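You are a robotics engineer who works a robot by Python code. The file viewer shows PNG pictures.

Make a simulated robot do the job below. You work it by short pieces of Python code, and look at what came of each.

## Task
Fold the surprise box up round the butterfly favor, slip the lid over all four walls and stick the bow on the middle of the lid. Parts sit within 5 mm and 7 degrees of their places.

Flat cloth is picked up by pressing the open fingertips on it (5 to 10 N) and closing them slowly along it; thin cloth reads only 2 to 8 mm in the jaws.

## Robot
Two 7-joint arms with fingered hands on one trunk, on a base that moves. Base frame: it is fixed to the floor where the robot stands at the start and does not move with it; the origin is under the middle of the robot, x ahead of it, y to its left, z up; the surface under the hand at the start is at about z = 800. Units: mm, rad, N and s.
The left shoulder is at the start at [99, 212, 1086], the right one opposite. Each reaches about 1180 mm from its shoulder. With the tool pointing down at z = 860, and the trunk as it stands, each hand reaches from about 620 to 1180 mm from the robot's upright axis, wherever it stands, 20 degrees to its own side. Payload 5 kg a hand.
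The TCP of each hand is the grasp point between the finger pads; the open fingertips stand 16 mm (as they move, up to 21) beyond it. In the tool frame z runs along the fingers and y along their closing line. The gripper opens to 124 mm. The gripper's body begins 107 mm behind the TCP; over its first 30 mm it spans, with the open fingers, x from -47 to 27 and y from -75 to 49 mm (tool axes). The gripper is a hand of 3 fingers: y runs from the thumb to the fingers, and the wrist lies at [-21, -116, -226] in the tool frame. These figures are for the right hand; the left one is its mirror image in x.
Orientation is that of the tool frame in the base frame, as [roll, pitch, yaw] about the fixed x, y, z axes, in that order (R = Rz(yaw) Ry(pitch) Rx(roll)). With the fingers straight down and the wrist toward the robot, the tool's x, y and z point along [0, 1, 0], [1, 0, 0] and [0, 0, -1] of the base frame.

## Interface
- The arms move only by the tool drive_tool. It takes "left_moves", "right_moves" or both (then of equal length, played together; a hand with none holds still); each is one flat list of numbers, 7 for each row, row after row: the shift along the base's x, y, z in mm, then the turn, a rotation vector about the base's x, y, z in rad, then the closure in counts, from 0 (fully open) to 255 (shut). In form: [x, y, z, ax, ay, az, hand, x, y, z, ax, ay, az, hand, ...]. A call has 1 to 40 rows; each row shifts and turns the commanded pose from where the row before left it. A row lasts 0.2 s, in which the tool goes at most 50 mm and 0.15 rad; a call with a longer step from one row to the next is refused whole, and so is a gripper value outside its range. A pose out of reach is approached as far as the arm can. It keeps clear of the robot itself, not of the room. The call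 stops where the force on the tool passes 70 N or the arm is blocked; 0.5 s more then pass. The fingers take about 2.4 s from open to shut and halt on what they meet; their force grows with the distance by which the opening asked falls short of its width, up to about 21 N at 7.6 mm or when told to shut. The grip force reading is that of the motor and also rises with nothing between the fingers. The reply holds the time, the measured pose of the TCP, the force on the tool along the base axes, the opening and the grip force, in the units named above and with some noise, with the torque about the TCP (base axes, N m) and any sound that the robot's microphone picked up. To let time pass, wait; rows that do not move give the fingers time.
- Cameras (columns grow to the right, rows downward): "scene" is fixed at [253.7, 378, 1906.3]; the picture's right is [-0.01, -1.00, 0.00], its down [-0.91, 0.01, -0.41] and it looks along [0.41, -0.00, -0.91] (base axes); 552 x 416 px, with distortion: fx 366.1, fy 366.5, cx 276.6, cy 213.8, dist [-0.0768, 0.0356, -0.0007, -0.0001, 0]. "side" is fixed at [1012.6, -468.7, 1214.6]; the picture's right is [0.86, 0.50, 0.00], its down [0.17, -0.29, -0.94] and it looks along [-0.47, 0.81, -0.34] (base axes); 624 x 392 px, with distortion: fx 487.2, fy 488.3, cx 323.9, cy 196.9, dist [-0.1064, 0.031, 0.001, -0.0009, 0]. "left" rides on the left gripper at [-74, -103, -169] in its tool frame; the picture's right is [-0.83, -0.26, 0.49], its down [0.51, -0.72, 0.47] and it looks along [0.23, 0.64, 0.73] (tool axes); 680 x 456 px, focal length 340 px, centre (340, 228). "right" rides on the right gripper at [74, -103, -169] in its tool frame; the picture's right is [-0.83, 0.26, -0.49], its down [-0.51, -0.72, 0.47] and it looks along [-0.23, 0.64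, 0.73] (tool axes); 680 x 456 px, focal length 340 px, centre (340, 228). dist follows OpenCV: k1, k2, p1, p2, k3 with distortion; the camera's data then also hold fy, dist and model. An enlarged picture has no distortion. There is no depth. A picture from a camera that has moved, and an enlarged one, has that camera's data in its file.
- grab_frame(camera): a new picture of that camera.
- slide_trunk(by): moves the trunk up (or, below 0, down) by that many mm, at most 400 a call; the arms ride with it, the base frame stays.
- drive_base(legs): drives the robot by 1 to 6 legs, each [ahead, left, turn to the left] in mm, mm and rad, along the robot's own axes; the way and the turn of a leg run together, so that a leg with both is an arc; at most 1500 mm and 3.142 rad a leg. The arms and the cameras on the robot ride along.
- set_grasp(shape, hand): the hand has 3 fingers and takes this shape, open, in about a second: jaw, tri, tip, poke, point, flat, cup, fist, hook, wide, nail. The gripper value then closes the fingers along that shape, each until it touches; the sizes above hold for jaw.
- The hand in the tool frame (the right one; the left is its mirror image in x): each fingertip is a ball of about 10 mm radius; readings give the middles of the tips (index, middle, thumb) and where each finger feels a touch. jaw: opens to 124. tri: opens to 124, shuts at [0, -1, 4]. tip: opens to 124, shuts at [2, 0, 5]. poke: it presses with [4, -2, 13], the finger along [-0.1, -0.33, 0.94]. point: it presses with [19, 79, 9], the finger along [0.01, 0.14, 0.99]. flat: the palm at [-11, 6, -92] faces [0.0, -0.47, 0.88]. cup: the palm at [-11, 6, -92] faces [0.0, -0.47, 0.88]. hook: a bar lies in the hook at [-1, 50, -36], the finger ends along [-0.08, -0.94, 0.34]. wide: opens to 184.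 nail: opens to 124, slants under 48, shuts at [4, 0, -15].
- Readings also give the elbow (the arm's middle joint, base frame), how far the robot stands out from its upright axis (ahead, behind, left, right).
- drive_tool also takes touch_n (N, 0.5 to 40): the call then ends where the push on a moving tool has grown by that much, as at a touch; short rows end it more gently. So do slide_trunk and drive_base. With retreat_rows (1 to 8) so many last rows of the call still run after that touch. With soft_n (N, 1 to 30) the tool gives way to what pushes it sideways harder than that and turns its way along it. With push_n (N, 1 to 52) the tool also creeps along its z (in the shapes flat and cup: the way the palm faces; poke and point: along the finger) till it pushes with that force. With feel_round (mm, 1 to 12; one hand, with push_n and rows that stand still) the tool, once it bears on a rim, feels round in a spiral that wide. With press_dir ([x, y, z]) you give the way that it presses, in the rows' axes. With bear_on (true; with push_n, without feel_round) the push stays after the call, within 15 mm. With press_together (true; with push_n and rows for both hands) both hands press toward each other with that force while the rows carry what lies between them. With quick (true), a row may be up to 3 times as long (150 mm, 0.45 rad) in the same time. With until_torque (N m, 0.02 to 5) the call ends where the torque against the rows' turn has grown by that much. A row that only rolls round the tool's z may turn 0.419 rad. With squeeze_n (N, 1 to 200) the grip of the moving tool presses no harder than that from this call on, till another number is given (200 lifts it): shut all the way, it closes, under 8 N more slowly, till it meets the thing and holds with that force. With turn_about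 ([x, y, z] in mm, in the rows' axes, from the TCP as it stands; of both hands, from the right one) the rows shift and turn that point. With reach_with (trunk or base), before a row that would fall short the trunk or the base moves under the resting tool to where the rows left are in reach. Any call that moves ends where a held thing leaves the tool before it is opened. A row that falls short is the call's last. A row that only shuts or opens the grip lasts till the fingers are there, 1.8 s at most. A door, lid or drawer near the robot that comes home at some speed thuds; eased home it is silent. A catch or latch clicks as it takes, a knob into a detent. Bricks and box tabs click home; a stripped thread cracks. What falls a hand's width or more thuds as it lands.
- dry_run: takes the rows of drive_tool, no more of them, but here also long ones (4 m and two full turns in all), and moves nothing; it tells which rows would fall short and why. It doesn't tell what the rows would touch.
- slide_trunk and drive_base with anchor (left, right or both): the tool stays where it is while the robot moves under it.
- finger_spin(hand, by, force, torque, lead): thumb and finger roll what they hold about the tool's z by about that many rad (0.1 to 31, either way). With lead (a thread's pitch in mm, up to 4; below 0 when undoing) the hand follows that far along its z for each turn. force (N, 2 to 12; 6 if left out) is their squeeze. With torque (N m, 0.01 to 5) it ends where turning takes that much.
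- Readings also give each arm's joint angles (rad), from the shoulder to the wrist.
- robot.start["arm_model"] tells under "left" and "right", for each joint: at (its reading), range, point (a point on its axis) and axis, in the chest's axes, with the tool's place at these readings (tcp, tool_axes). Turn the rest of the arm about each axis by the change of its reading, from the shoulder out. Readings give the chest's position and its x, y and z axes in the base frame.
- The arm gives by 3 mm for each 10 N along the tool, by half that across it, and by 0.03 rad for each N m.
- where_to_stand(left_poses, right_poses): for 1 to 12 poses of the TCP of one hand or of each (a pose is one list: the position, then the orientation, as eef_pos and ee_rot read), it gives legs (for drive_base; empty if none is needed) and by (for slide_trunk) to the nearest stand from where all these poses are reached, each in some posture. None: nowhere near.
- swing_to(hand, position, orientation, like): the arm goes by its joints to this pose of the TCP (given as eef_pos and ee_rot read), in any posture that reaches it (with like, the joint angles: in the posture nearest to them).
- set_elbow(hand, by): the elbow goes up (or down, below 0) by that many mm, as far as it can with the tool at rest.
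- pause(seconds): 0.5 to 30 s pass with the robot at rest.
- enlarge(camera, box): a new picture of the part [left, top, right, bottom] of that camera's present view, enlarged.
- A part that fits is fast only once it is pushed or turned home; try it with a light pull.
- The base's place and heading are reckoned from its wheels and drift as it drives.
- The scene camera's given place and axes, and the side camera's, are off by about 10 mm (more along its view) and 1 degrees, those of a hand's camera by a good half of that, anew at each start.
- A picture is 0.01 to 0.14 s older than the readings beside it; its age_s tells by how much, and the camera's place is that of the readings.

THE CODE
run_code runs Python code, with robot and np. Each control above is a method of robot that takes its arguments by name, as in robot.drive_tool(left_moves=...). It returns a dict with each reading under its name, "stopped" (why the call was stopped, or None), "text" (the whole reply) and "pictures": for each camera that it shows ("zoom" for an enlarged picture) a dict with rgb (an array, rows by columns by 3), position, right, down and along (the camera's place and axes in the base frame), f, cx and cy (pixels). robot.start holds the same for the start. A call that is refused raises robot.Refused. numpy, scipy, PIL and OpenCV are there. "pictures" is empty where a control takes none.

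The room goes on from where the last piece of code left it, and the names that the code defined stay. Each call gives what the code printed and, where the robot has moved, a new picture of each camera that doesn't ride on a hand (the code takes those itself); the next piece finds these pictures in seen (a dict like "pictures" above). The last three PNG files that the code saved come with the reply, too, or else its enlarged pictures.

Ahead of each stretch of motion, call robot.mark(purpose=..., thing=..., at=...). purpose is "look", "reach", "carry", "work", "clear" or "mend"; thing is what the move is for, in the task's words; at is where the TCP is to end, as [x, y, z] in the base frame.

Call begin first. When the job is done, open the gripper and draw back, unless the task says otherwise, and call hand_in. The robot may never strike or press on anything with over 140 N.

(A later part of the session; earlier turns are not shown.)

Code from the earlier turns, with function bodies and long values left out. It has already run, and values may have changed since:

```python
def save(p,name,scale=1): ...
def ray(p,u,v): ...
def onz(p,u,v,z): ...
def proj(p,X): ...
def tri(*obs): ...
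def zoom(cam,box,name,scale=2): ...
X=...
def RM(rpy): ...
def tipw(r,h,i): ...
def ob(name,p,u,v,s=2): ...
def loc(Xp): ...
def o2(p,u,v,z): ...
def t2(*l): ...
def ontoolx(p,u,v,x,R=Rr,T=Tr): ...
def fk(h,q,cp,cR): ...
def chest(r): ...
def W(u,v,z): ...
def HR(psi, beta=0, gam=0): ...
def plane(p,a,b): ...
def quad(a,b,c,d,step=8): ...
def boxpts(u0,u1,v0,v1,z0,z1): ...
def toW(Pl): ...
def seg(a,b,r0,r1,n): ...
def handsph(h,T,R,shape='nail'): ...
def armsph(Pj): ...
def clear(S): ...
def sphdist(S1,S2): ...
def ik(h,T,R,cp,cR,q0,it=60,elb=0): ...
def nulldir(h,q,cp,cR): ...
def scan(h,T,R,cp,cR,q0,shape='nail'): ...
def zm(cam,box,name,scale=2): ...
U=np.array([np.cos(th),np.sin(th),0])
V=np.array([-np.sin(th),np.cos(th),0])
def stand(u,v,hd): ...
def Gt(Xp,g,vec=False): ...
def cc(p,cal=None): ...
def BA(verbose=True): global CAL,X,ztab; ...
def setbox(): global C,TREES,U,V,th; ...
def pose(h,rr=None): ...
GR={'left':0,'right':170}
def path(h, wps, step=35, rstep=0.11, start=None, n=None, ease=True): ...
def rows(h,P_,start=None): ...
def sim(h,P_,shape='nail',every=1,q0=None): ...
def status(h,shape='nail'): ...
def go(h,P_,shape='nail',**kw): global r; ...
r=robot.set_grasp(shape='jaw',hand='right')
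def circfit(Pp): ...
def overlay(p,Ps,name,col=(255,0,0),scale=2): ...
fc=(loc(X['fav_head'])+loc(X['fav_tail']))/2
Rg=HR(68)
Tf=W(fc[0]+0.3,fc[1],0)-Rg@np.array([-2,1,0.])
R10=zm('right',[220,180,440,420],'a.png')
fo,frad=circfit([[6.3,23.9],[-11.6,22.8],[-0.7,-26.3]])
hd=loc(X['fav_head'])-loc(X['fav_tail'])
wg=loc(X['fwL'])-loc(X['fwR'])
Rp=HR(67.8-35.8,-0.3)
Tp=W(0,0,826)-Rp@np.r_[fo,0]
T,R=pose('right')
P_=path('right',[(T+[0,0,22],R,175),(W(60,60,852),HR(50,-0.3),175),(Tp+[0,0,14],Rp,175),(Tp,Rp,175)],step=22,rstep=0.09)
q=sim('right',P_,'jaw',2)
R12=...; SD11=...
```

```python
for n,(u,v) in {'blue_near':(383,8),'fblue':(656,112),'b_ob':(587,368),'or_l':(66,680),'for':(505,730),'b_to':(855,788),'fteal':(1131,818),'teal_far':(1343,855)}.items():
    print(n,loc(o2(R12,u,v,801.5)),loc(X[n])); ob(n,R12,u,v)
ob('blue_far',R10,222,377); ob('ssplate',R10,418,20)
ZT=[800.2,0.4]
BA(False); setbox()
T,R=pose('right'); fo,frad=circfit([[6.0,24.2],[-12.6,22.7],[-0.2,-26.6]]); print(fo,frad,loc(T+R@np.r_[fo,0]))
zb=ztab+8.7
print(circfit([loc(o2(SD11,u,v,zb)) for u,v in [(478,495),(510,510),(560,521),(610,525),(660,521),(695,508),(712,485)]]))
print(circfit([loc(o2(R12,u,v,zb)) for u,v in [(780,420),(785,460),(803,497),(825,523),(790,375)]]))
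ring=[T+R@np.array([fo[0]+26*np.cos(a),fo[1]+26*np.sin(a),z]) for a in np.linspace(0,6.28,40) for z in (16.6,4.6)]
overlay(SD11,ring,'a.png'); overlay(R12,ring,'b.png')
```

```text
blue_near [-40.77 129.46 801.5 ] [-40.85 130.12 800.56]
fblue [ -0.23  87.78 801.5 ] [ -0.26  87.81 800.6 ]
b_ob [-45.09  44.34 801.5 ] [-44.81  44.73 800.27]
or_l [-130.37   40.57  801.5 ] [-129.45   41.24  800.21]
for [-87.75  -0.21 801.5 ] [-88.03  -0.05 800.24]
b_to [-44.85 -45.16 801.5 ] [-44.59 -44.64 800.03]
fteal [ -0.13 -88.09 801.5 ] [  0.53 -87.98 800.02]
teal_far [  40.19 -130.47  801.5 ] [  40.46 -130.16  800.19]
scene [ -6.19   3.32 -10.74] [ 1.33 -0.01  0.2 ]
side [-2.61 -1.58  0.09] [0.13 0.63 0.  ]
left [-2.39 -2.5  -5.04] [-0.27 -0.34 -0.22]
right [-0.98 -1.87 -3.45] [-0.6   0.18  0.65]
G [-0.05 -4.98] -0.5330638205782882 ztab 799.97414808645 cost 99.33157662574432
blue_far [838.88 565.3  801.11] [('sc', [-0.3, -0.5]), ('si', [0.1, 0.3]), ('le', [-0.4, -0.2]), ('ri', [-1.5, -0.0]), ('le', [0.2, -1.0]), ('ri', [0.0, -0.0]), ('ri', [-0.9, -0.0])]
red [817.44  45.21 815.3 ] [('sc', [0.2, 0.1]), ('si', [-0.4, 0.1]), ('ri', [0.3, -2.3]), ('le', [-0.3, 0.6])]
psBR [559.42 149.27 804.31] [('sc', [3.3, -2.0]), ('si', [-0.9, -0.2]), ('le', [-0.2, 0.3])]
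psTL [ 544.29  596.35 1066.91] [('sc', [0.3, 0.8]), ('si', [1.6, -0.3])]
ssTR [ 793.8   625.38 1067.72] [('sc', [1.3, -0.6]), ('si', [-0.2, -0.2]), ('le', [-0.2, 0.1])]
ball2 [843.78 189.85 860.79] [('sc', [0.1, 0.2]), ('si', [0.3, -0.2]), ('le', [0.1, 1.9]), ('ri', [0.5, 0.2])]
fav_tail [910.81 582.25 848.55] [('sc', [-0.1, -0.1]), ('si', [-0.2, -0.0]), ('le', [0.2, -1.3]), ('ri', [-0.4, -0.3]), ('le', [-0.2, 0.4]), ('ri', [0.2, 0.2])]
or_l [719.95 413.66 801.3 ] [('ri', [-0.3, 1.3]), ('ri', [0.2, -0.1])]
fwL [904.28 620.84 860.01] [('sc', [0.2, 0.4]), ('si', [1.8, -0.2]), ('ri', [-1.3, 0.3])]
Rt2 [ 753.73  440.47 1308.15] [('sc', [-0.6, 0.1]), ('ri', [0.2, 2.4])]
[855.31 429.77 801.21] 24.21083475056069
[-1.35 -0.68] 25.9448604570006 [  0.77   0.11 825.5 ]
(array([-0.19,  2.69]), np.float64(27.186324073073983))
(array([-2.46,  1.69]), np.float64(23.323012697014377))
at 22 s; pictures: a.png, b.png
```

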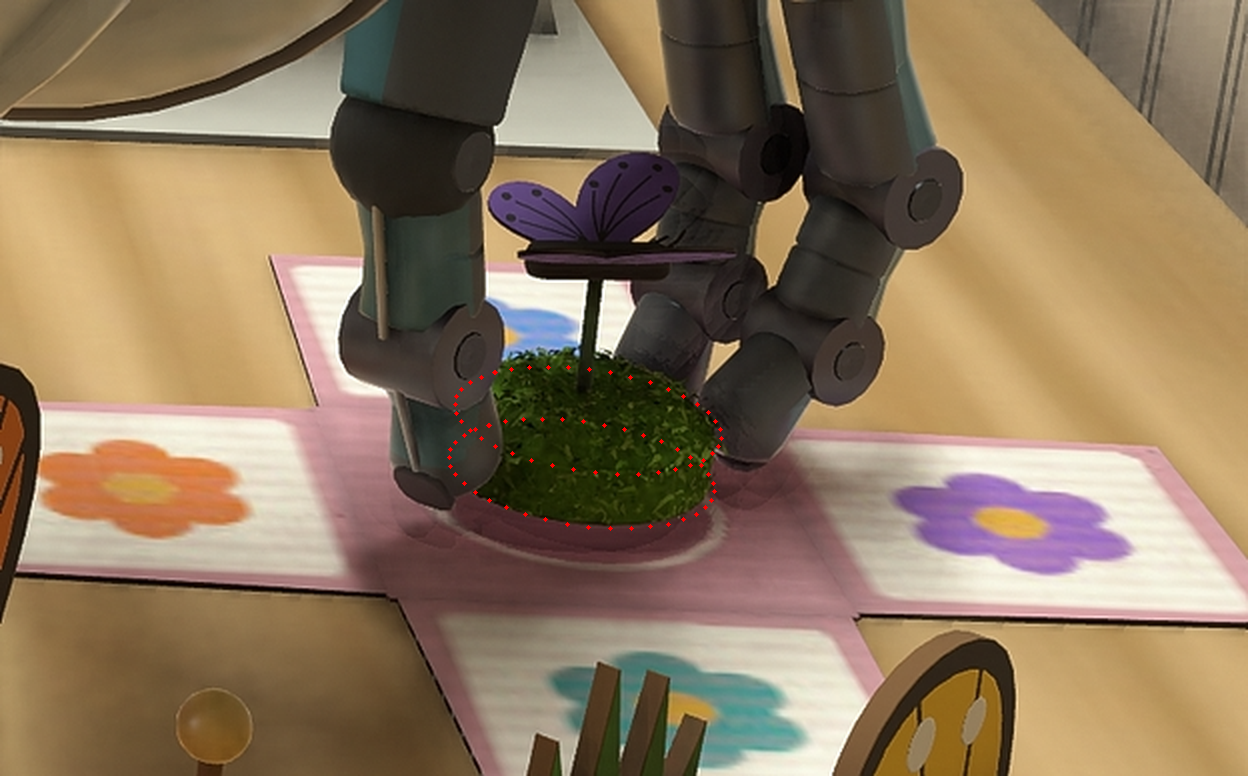

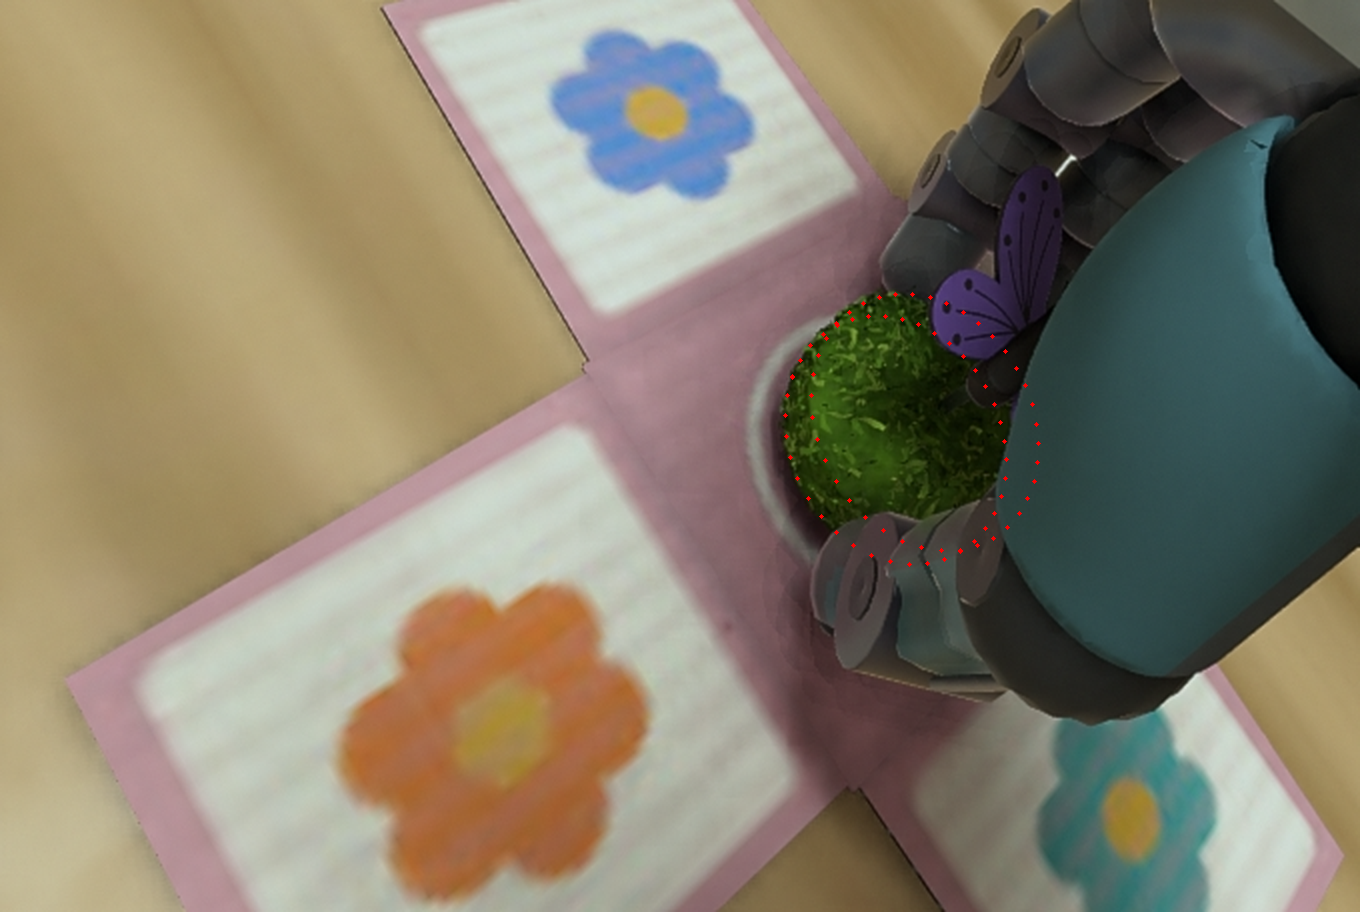

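```python
T,R=pose('right'); T1=T-U*0.5-V*0.3
Rp=HR(32.1,-0.3)
go('right',[(T1-[0,0,z],Rp,175) for z in (2.5,4.5,6,7,8,9,10,11)],'jaw',touch_n=3)
r=robot.pause(seconds=0.5); status('right','jaw')
R13=zm('right',[100,170,440,456],'a.png'); SD12=zm('side',[425,195,545,275],'b.png')
```

```text
right t 24.2 TCP [  0.8    0.33 817.2 ] psi 31.8 beta -0.2 gam -0.0 open 46.0 gf 6.8 F [-0.3, 0.3, 0.4] None stopped stopped in row 8 (right hand): the force on the tool changed by as much as was asked; the commanded pose now lies on the row's line, as far along as the tool got
   elbow [-266. -484. 1082.] q [0.983, 0.639, -1.244, 1.792, 0.483, -1.038, 0.803] arm {'ply': 46.0, 'sur': 248.0, 'rack': 60.0, 'stem': 618.0, 'wall': 247.0} hand {'ply': 85.0, 'sur': 176.0, 'rack': 105.0, 'stem': 546.0, 'wall': 117.0} tips [[8.2, 32.0, 5.1], [-16.2, 31.3, 3.9], [-0.1, -34.7, 4.0]]
   ['right_touch: [[7.1, 24.9, 4.2], [-12.1, 23.4, 4.4], [-0.2, -25.7, 4.7]]', "stopped in row 8 (right hand): the force on the tool changed by as much as was asked; the commanded pose now lies on the row's line, as far along as the tool got"]
right t 24.8 TCP [  0.93   0.38 817.2 ] psi 31.8 beta -0.2 gam -0.0 open 45.9 gf 6.9 F [-0.8, 0.3, 0.6] [-0.08, -0.37, 0.6] stopped None
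   elbow [-266. -484. 1082.] q [0.981, 0.639, -1.244, 1.792, 0.483, -1.038, 0.805] arm {'ply': 46.0, 'sur': 248.0, 'rack': 59.0, 'stem': 618.0, 'wall': 248.0} hand {'ply': 85.0, 'sur': 176.0, 'rack': 105.0, 'stem': 546.0, 'wall': 116.0} tips [[8.2, 32.0, 5.1], [-16.2, 31.3, 3.9], [-0.1, -34.7, 4.0]]
   ['right_touch: [[6.4, 25.0, 4.9], [-12.0, 22.7, 3.5], [0.9, -26.7, 5.0]]']
at 25 s; pictures: scene, side, a.png, b.png
```

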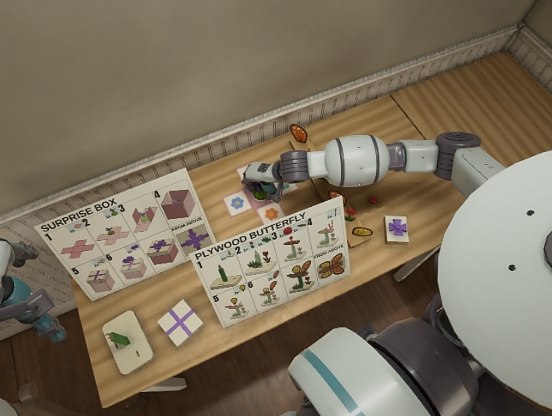

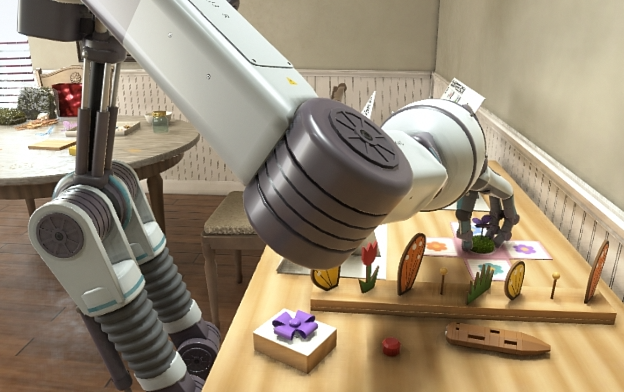

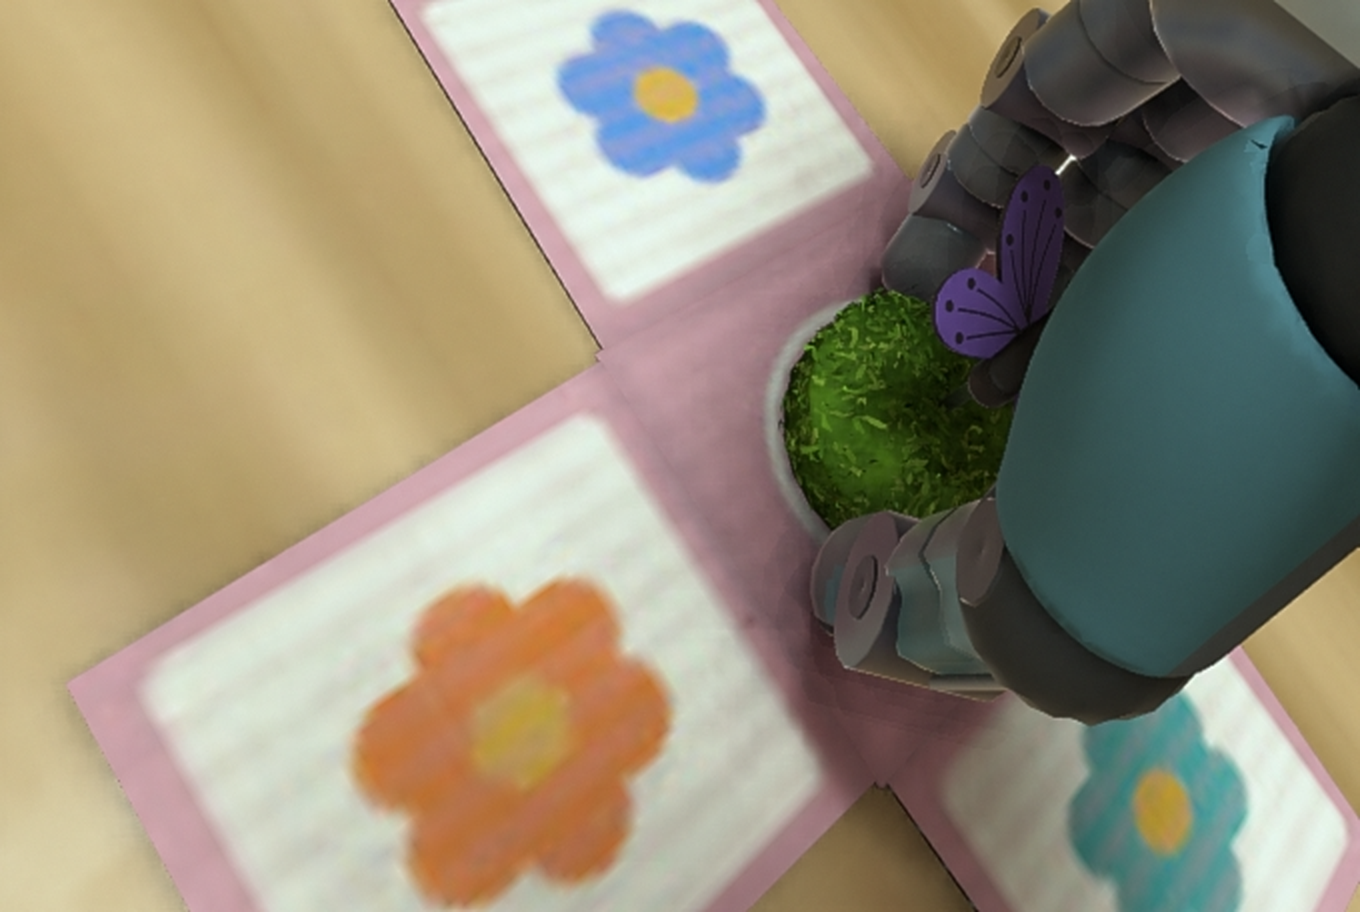

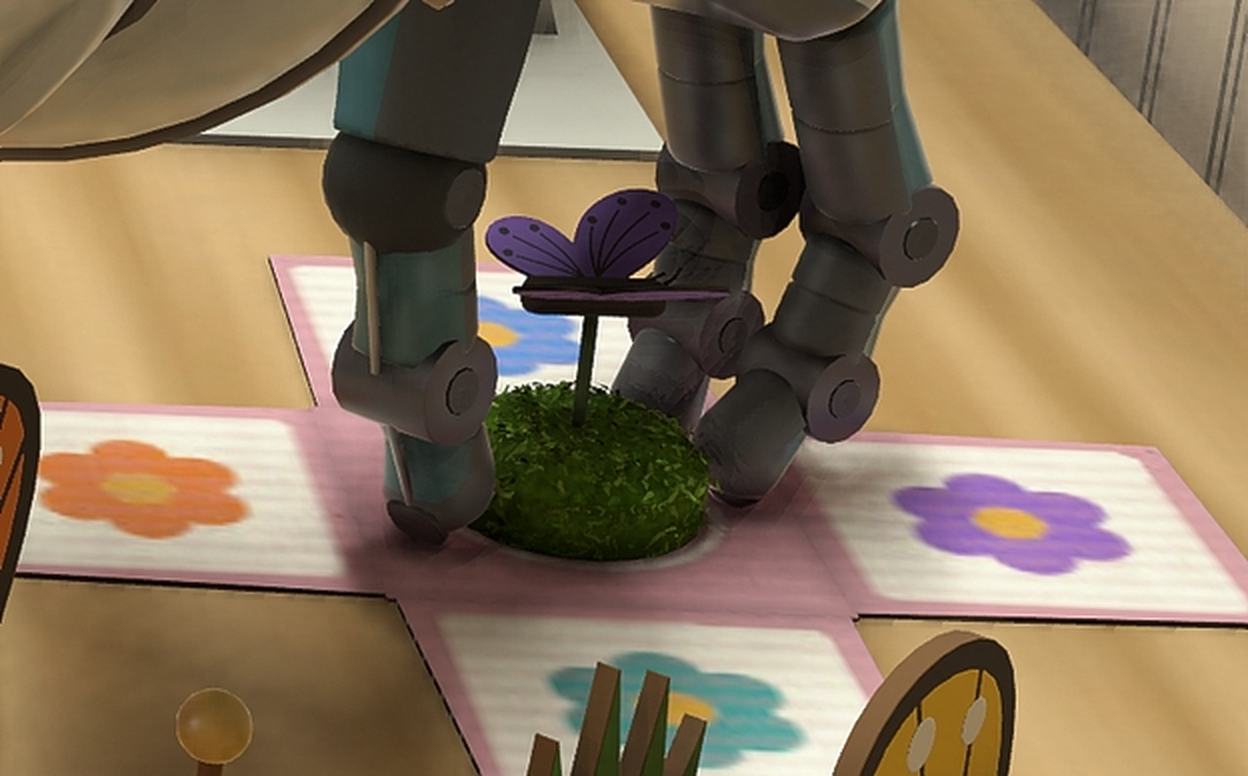

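```python
robot.mark(purpose='clear',thing='butterfly favor',at=W(0,20,905).tolist())
T,R=pose('right')
P_=[(T+[0,0,0.3],R,150),(T+[0,0,1.5],R,130),(T+[0,0,5],R,110),(T+[0,0,14],R,92)]
GR['right']=92
P_+=path('right',[(T+[0,0,62],R,80),(W(0,25,905),HR(55),70)],start=P_[-1][:2],step=24,rstep=0.12)
sim('right',P_,'jaw',3)
go('right',P_,'jaw')
robot.mark(purpose='reach',thing='surprise box left wall',at=W(0,108,799).tolist())
r=robot.set_grasp(shape='nail',hand='right'); GR['right']=0; status('right')
R14=zm('right',[100,170,440,456],'a.png'); SD13=zm('side',[415,185,565,299],'b.png')
```

```text
0 [  1.   0. 818.] True elb [-265. -483. 1084.] ply 46.0 hand ply 85.0 [ 0.98  0.64 -1.24  1.79  0.49 -1.03  0.8 ]
3 [  1.   0. 831.] True elb [-262. -485. 1089.] ply 46.0 hand ply 83.0 [ 0.99  0.64 -1.24  1.81  0.5  -1.05  0.8 ]
6 [  1.   1. 882.] True elb [-250. -492. 1110.] ply 57.0 hand ply 77.0 [ 1.05  0.67 -1.22  1.87  0.58 -1.11  0.77]
9 [  0.  18. 904.] True elb [-231. -492. 1140.] ply 89.0 hand ply 81.0 [ 1.14  0.68 -1.27  1.83  0.83 -0.98  0.42]
10 [  0.  25. 905.] True elb [-226. -488. 1144.] ply 95.0 hand ply 84.0 [ 1.16  0.67 -1.28  1.81  0.89 -0.96  0.33]
right t 27.8 TCP [  0.19  24.83 906.8 ] psi 54.8 beta -0.3 gam 0.5 open 89.2 gf 0.1 F [0.1, -0.4, 0.1] None stopped None
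   elbow [-228. -486. 1140.] q [1.154, 0.667, -1.267, 1.819, 0.88, -0.967, 0.337] arm {'ply': 94.0, 'sur': 254.0, 'rack': 143.0, 'stem': 645.0, 'wall': 211.0} hand {'ply': 82.0, 'sur': 113.0, 'rack': 138.0, 'stem': 540.0, 'wall': 137.0} tips [[8.6, 53.9, 5.6], [-16.2, 54.9, 4.9], [0.2, -55.2, 3.9]]
right t 28.7 TCP [  0.01  24.91 907.  ] psi 54.7 beta -0.3 gam 0.2 open 109.8 gf 0.0 F [-0.4, 0.3, 0.1] None stopped None
   elbow [-228. -488. 1142.] q [1.152, 0.667, -1.267, 1.819, 0.88, -0.967, 0.339] arm {'ply': 93.0, 'sur': 254.0, 'rack': 142.0, 'stem': 645.0, 'wall': 211.0} hand {'ply': 82.0, 'sur': 123.0, 'rack': 149.0, 'stem': 549.0, 'wall': 157.0} tips [[0.0, 69.8, 3.6], [-12.9, -4.4, -53.6], [0.1, -72.0, 1.7]]
at 30 s; pictures: scene, side, a.png, b.png
```

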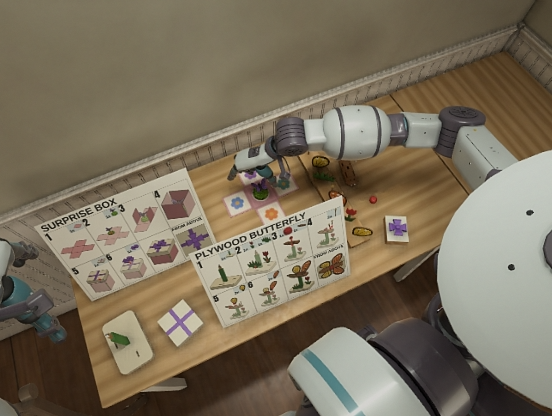

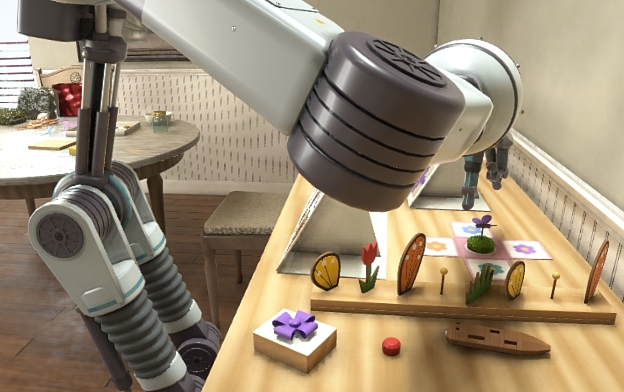

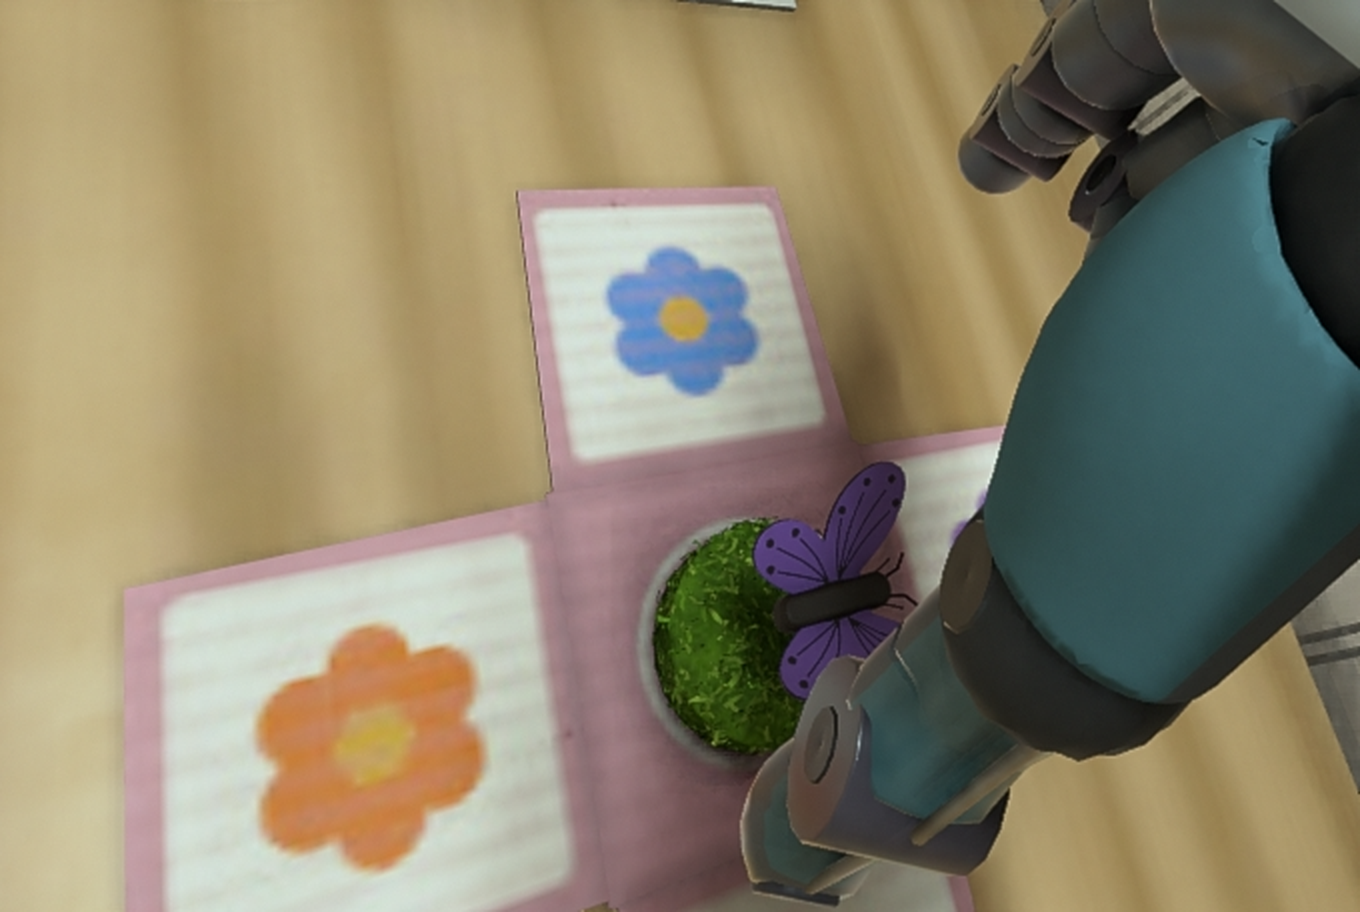

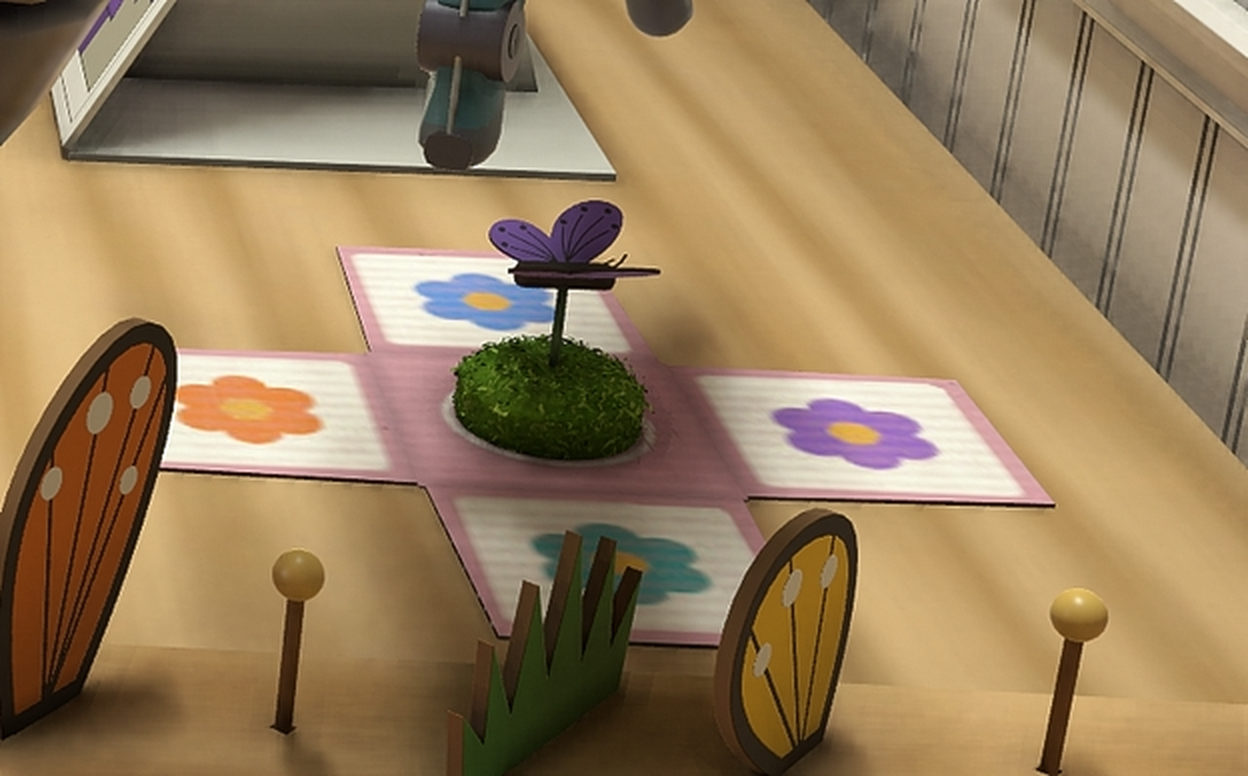

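```python
Rb=HR(90,0.5)
P_=path('right',[(W(2,95,872),HR(85,0.5),170),(W(2.5,111,835),Rb,170),(W(2.5,111,803),Rb,170)],step=24,rstep=0.12)
sim('right',P_,'nail',3)
go('right',P_)
R15=zm('right',[260,190,440,400],'a.png'); SD14=zm('side',[415,185,535,265],'b.png')
```

```text
0 [  0.  30. 907.] True elb [-224. -485. 1143.] ply 96.0 hand ply 84.0 [ 1.16  0.66 -1.27  1.81  0.91 -0.96  0.29]
3 [  1.  50. 902.] True elb [-211. -466. 1148.] ply 108.0 hand sur 92.0 [ 1.2   0.62 -1.3   1.74  1.06 -0.92  0.08]
6 [  1.  77. 887.] True elb [-198. -436. 1148.] ply 113.0 hand sur 66.0 [ 1.22  0.55 -1.34  1.63  1.23 -0.9  -0.21]
9 [  2. 105. 856.] True elb [-190. -396. 1137.] ply 111.0 hand sur 49.0 [ 1.22  0.47 -1.36  1.49  1.37 -0.9  -0.49]
12 [  2. 111. 803.] True elb [-197. -377. 1115.] rack 88.0 hand sur 62.0 [ 1.17  0.42 -1.37  1.39  1.41 -0.86 -0.62]
right t 34.7 TCP [  1.81 112.81 802.5 ] psi 90.1 beta 0.7 gam -0.3 open 41.6 gf 0.2 F [0.6, 1.1, 0.8] None stopped None
   elbow [-198. -376. 1115.] q [1.173, 0.417, -1.374, 1.377, 1.412, -0.869, -0.621] arm {'ply': 99.0, 'sur': 157.0, 'rack': 90.0, 'stem': 583.0, 'wall': 136.0} hand {'ply': 157.0, 'sur': 60.0, 'rack': 162.0, 'stem': 447.0, 'wall': 126.0} tips [[4.0, 31.4, -13.6], [-13.0, -4.2, -56.9], [2.4, -32.2, -16.6]]
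at 35 s; pictures: scene, side, a.png, b.png
```

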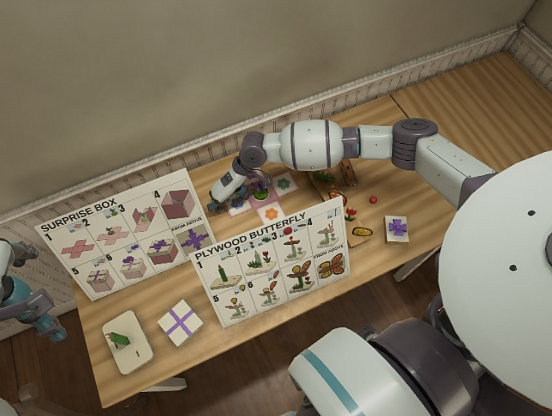

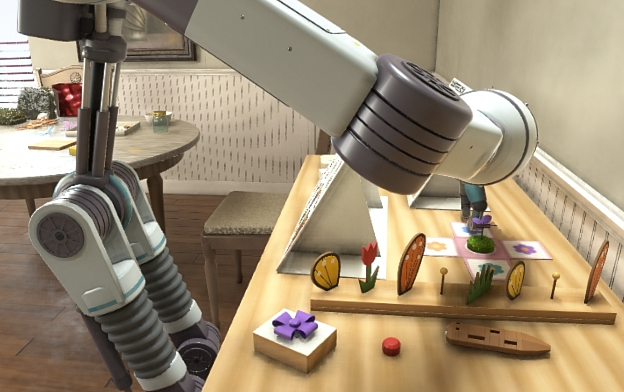

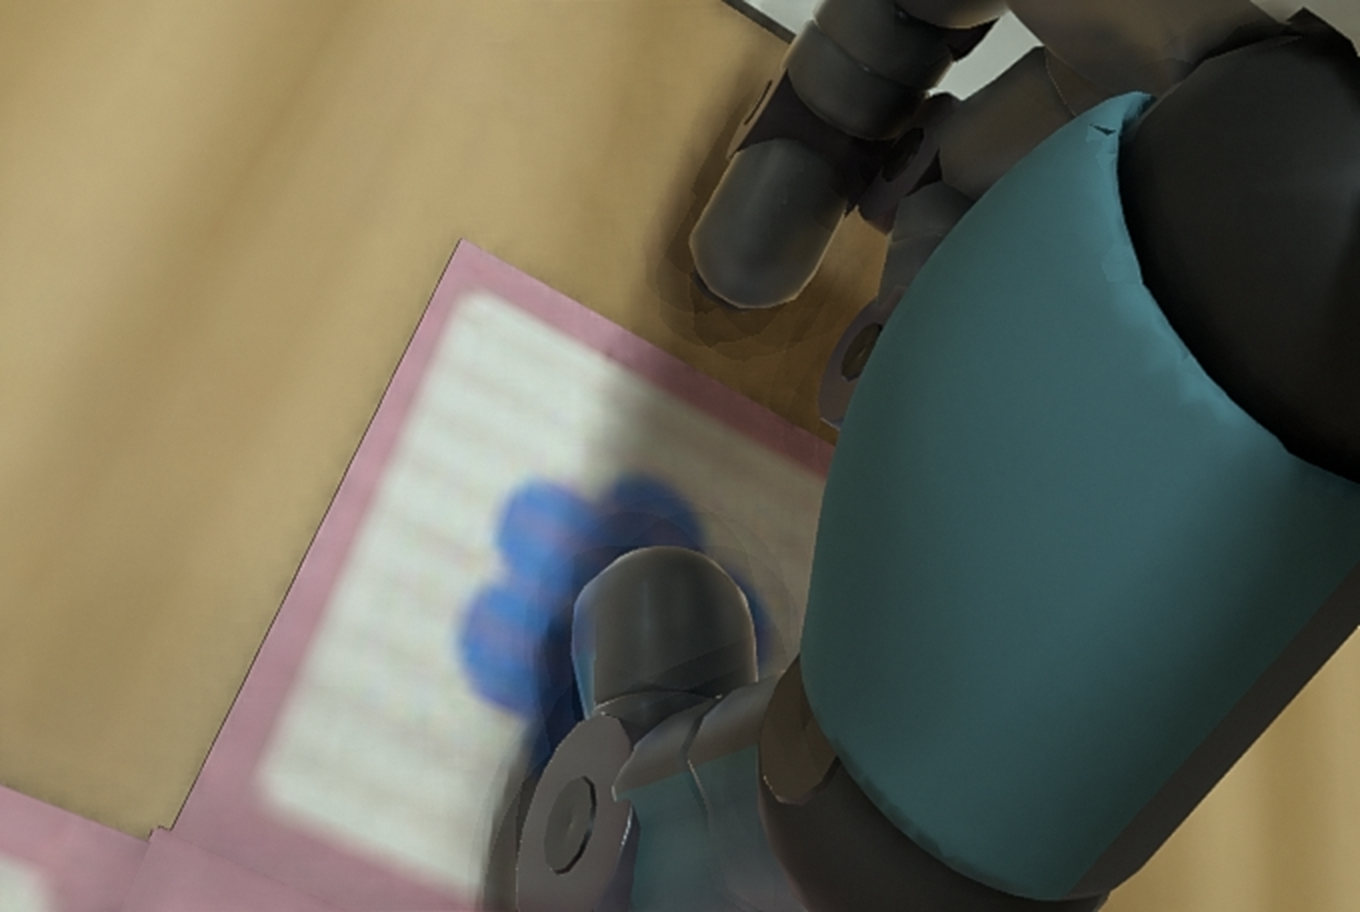

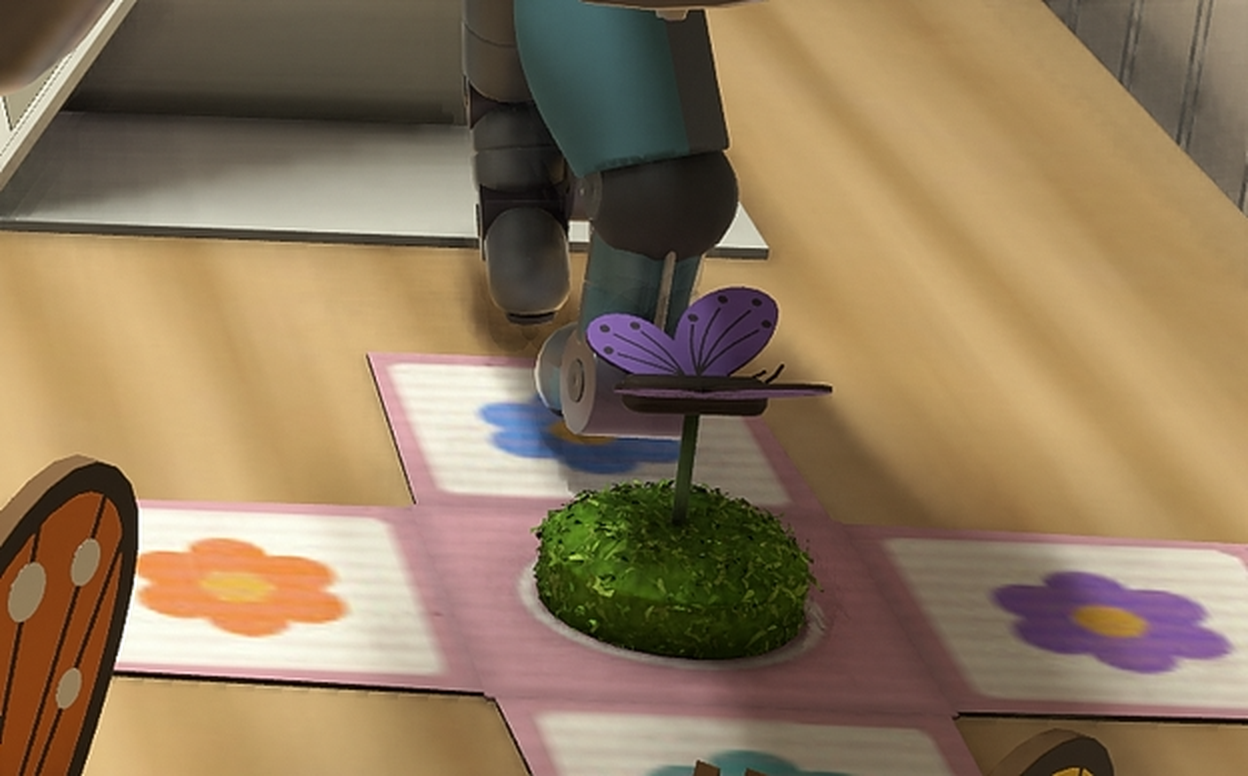

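```python
print(t2((R15,722,300),(SD14,530,321)), loc(t2((R15,722,300),(SD14,530,321))[0]), loc(o2(R15,462,238,801)), loc(o2(R15,830,443,801)))
T,R=pose('right'); Rb=HR(90,0)
go('right',[(T-V*3-[0,0,z],Rb,170) for z in (2,3.5,5,6,7,8,9,10)],touch_n=2.5)
R16=zm('right',[300,200,414,330],'a.png'); SD15=zm('side',[420,190,524,255],'b.png')
```

```text
(array([796.33, 555.04, 807.59]), array([0.4, 0.4])) [ -2.42 138.44 807.59] [-40.87 129.74 801.  ] [ 24.89 129.97 801.  ]
right t 36.5 TCP [  1.63 109.71 797.3 ] psi 90.2 beta 0.0 gam -0.0 open 41.6 gf 0.0 F [0.4, 0.2, 1.0] None stopped stopped in row 7 (right hand): the force on the tool changed by as much as was asked; the commanded pose now lies on the row's line, as far along as the tool got
   elbow [-200. -380. 1112.] q [1.157, 0.424, -1.367, 1.381, 1.412, -0.852, -0.639] arm {'ply': 98.0, 'sur': 162.0, 'rack': 82.0, 'stem': 586.0, 'wall': 139.0} hand {'ply': 152.0, 'sur': 65.0, 'rack': 154.0, 'stem': 449.0, 'wall': 127.0} tips [[4.0, 31.4, -13.6], [-13.0, -4.2, -56.9], [2.4, -32.2, -16.6]]
   ['right_touch: [[8.1, 25.5, -4.3], -, -]', "stopped in row 7 (right hand): the force on the tool changed by as much as was asked; the commanded pose now lies on the row's line, as far along as the tool got"]
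at 37 s; pictures: scene, side, a.png, b.png
```

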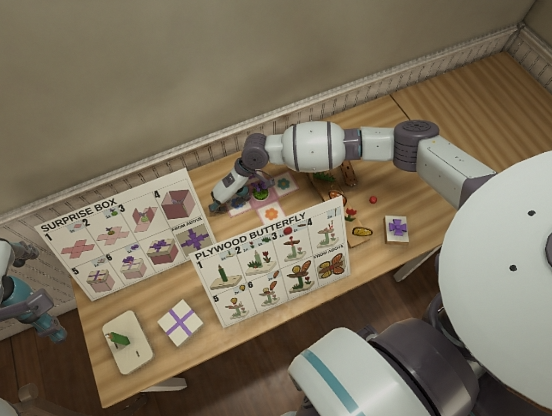

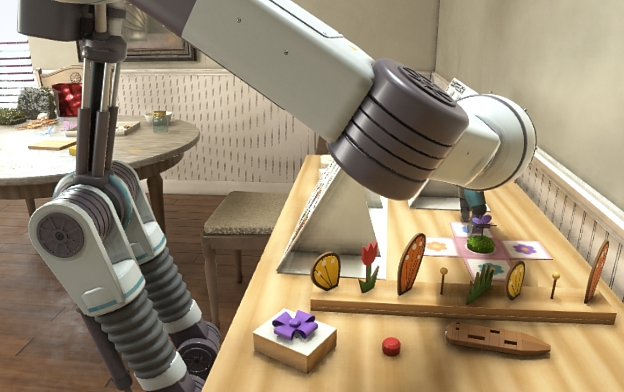

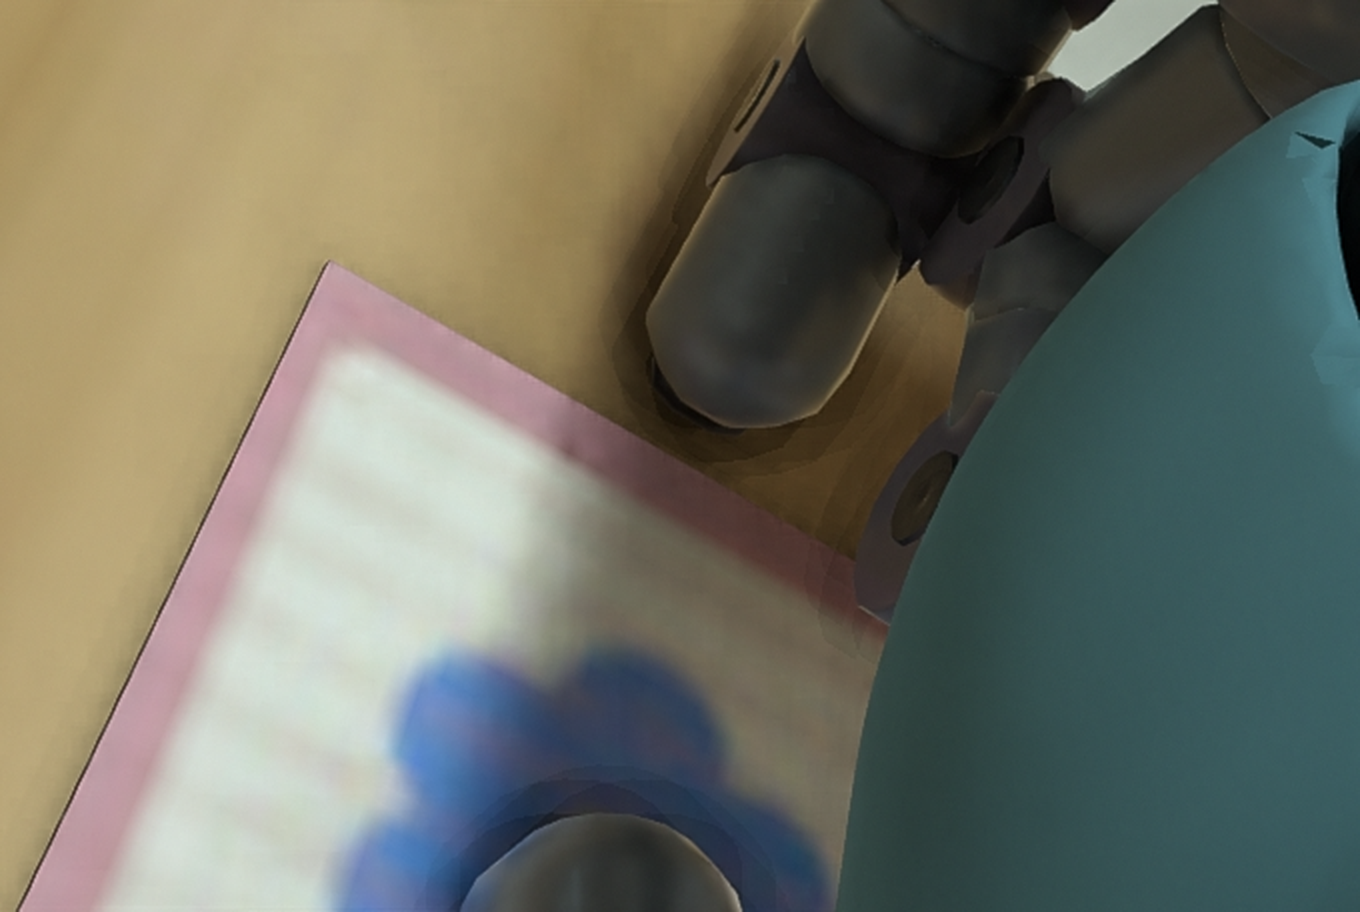

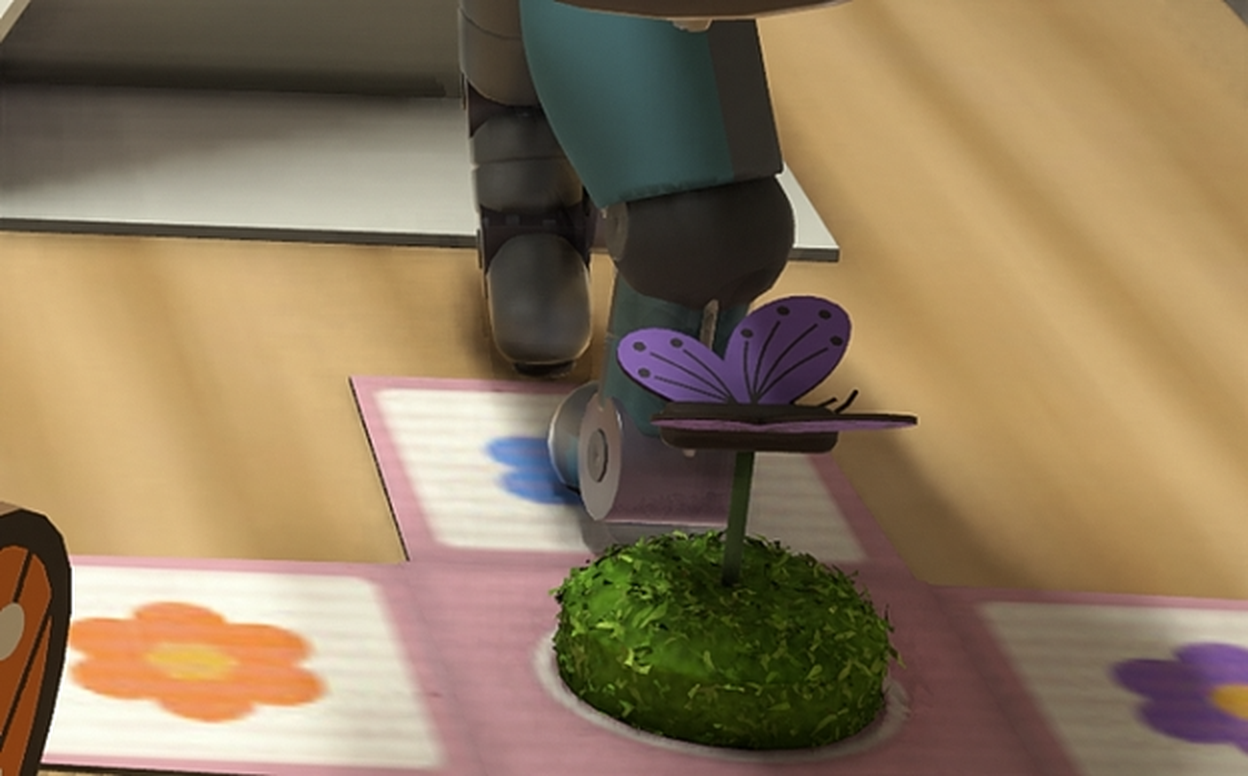

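```python
robot.mark(purpose='work',thing='surprise box left wall',at=W(2,28,880).tolist())
T,R=pose('right')
go('right',[(T,R,170)]*3+[(T,R,204)],push_n=4,squeeze_n=5)
R17=zm('right',[300,220,414,330],'a.png'); SD16=zm('side',[420,190,524,255],'b.png')
print(r['text'])
```

```text
right t 38.2 TCP [  1.03 111.07 796.4 ] psi 90.2 beta 0.0 gam 0.1 open 32.6 gf 5.2 F [0.2, 1.1, 2.4] [0.34, -0.12, 3.29] stopped None
   elbow [-200. -376. 1111.] q [1.157, 0.422, -1.367, 1.377, 1.41, -0.85, -0.641] arm {'ply': 96.0, 'sur': 160.0, 'rack': 81.0, 'stem': 584.0, 'wall': 139.0} hand {'ply': 152.0, 'sur': 64.0, 'rack': 155.0, 'stem': 448.0, 'wall': 128.0} tips [[3.8, 25.2, -15.1], [-13.0, -4.2, -56.9], [3.1, -26.6, -17.0]]
   ['right_touch: [[3.8, 20.1, -6.3], -, [2.7, -25.9, -5.8]]']
time_s: 38.2
left_eef_pos: [377.5, 736.5, 1377.9]
left_ee_rot: [3.138, 0.002, 2.154]
left_wrist_force: [-0.4, -0.2, 0.1]
left_mean force: [-0.16, -0.12, -0.14]
left_moment: [0.02, -0.01, 0.03]
left_gripper_width: 123.8
left_gripper_force: 0.1
left_shape: jaw
left_fingertips: [[-8.7, 70.6, 3.7], [16.1, 71.8, 5.0], [0.0, -72.1, 1.7]]
left_joint angles: [0.393, 1.326, 0.642, 2.217, 1.499, -1.845, 0.51]
left_elbow: [-26.1, 702.8, 1275.2]
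right_eef_pos: [810.7, 531.5, 796.4]
right_ee_rot: [-3.141, 0.002, -2.716]
right_wrist_force: [0.2, 1.1, 2.4]
right_mean force: [0.34, -0.12, 3.29]
right_moment: [-0.01, 0.0, 0.01]
right_gripper_width: 32.6
right_gripper_force: 5.2
right_shape: nail
right_fingertips: [[3.8, 25.2, -15.1], [-13.0, -4.2, -56.9], [3.1, -26.6, -17.0]]
right_touch: [[3.8, 20.1, -6.3], -, [2.7, -25.9, -5.8]]
right_joint angles: [1.157, 0.422, -1.367, 1.377, 1.41, -0.85, -0.641]
right_elbow: [826.6, 5.1, 1111.0]
right joints allow a turn about the tool's z of: [2.618, -2.443]
trunk travel left (down, up): [-545.0, 18.0]
robot x, y, heading: [290.2, 97.9, 0.586]
stands out: [740.0, 260.0, 768.0, 465.0]
chest position: [290.1, 100.2, 1366.2]
chest axes: [[0.819, 0.5402, -0.1934], [-0.5505, 0.8348, 0.0002], [0.1616, 0.1063, 0.9811]]
at 38 s; pictures: scene, side, a.png, b.png
```

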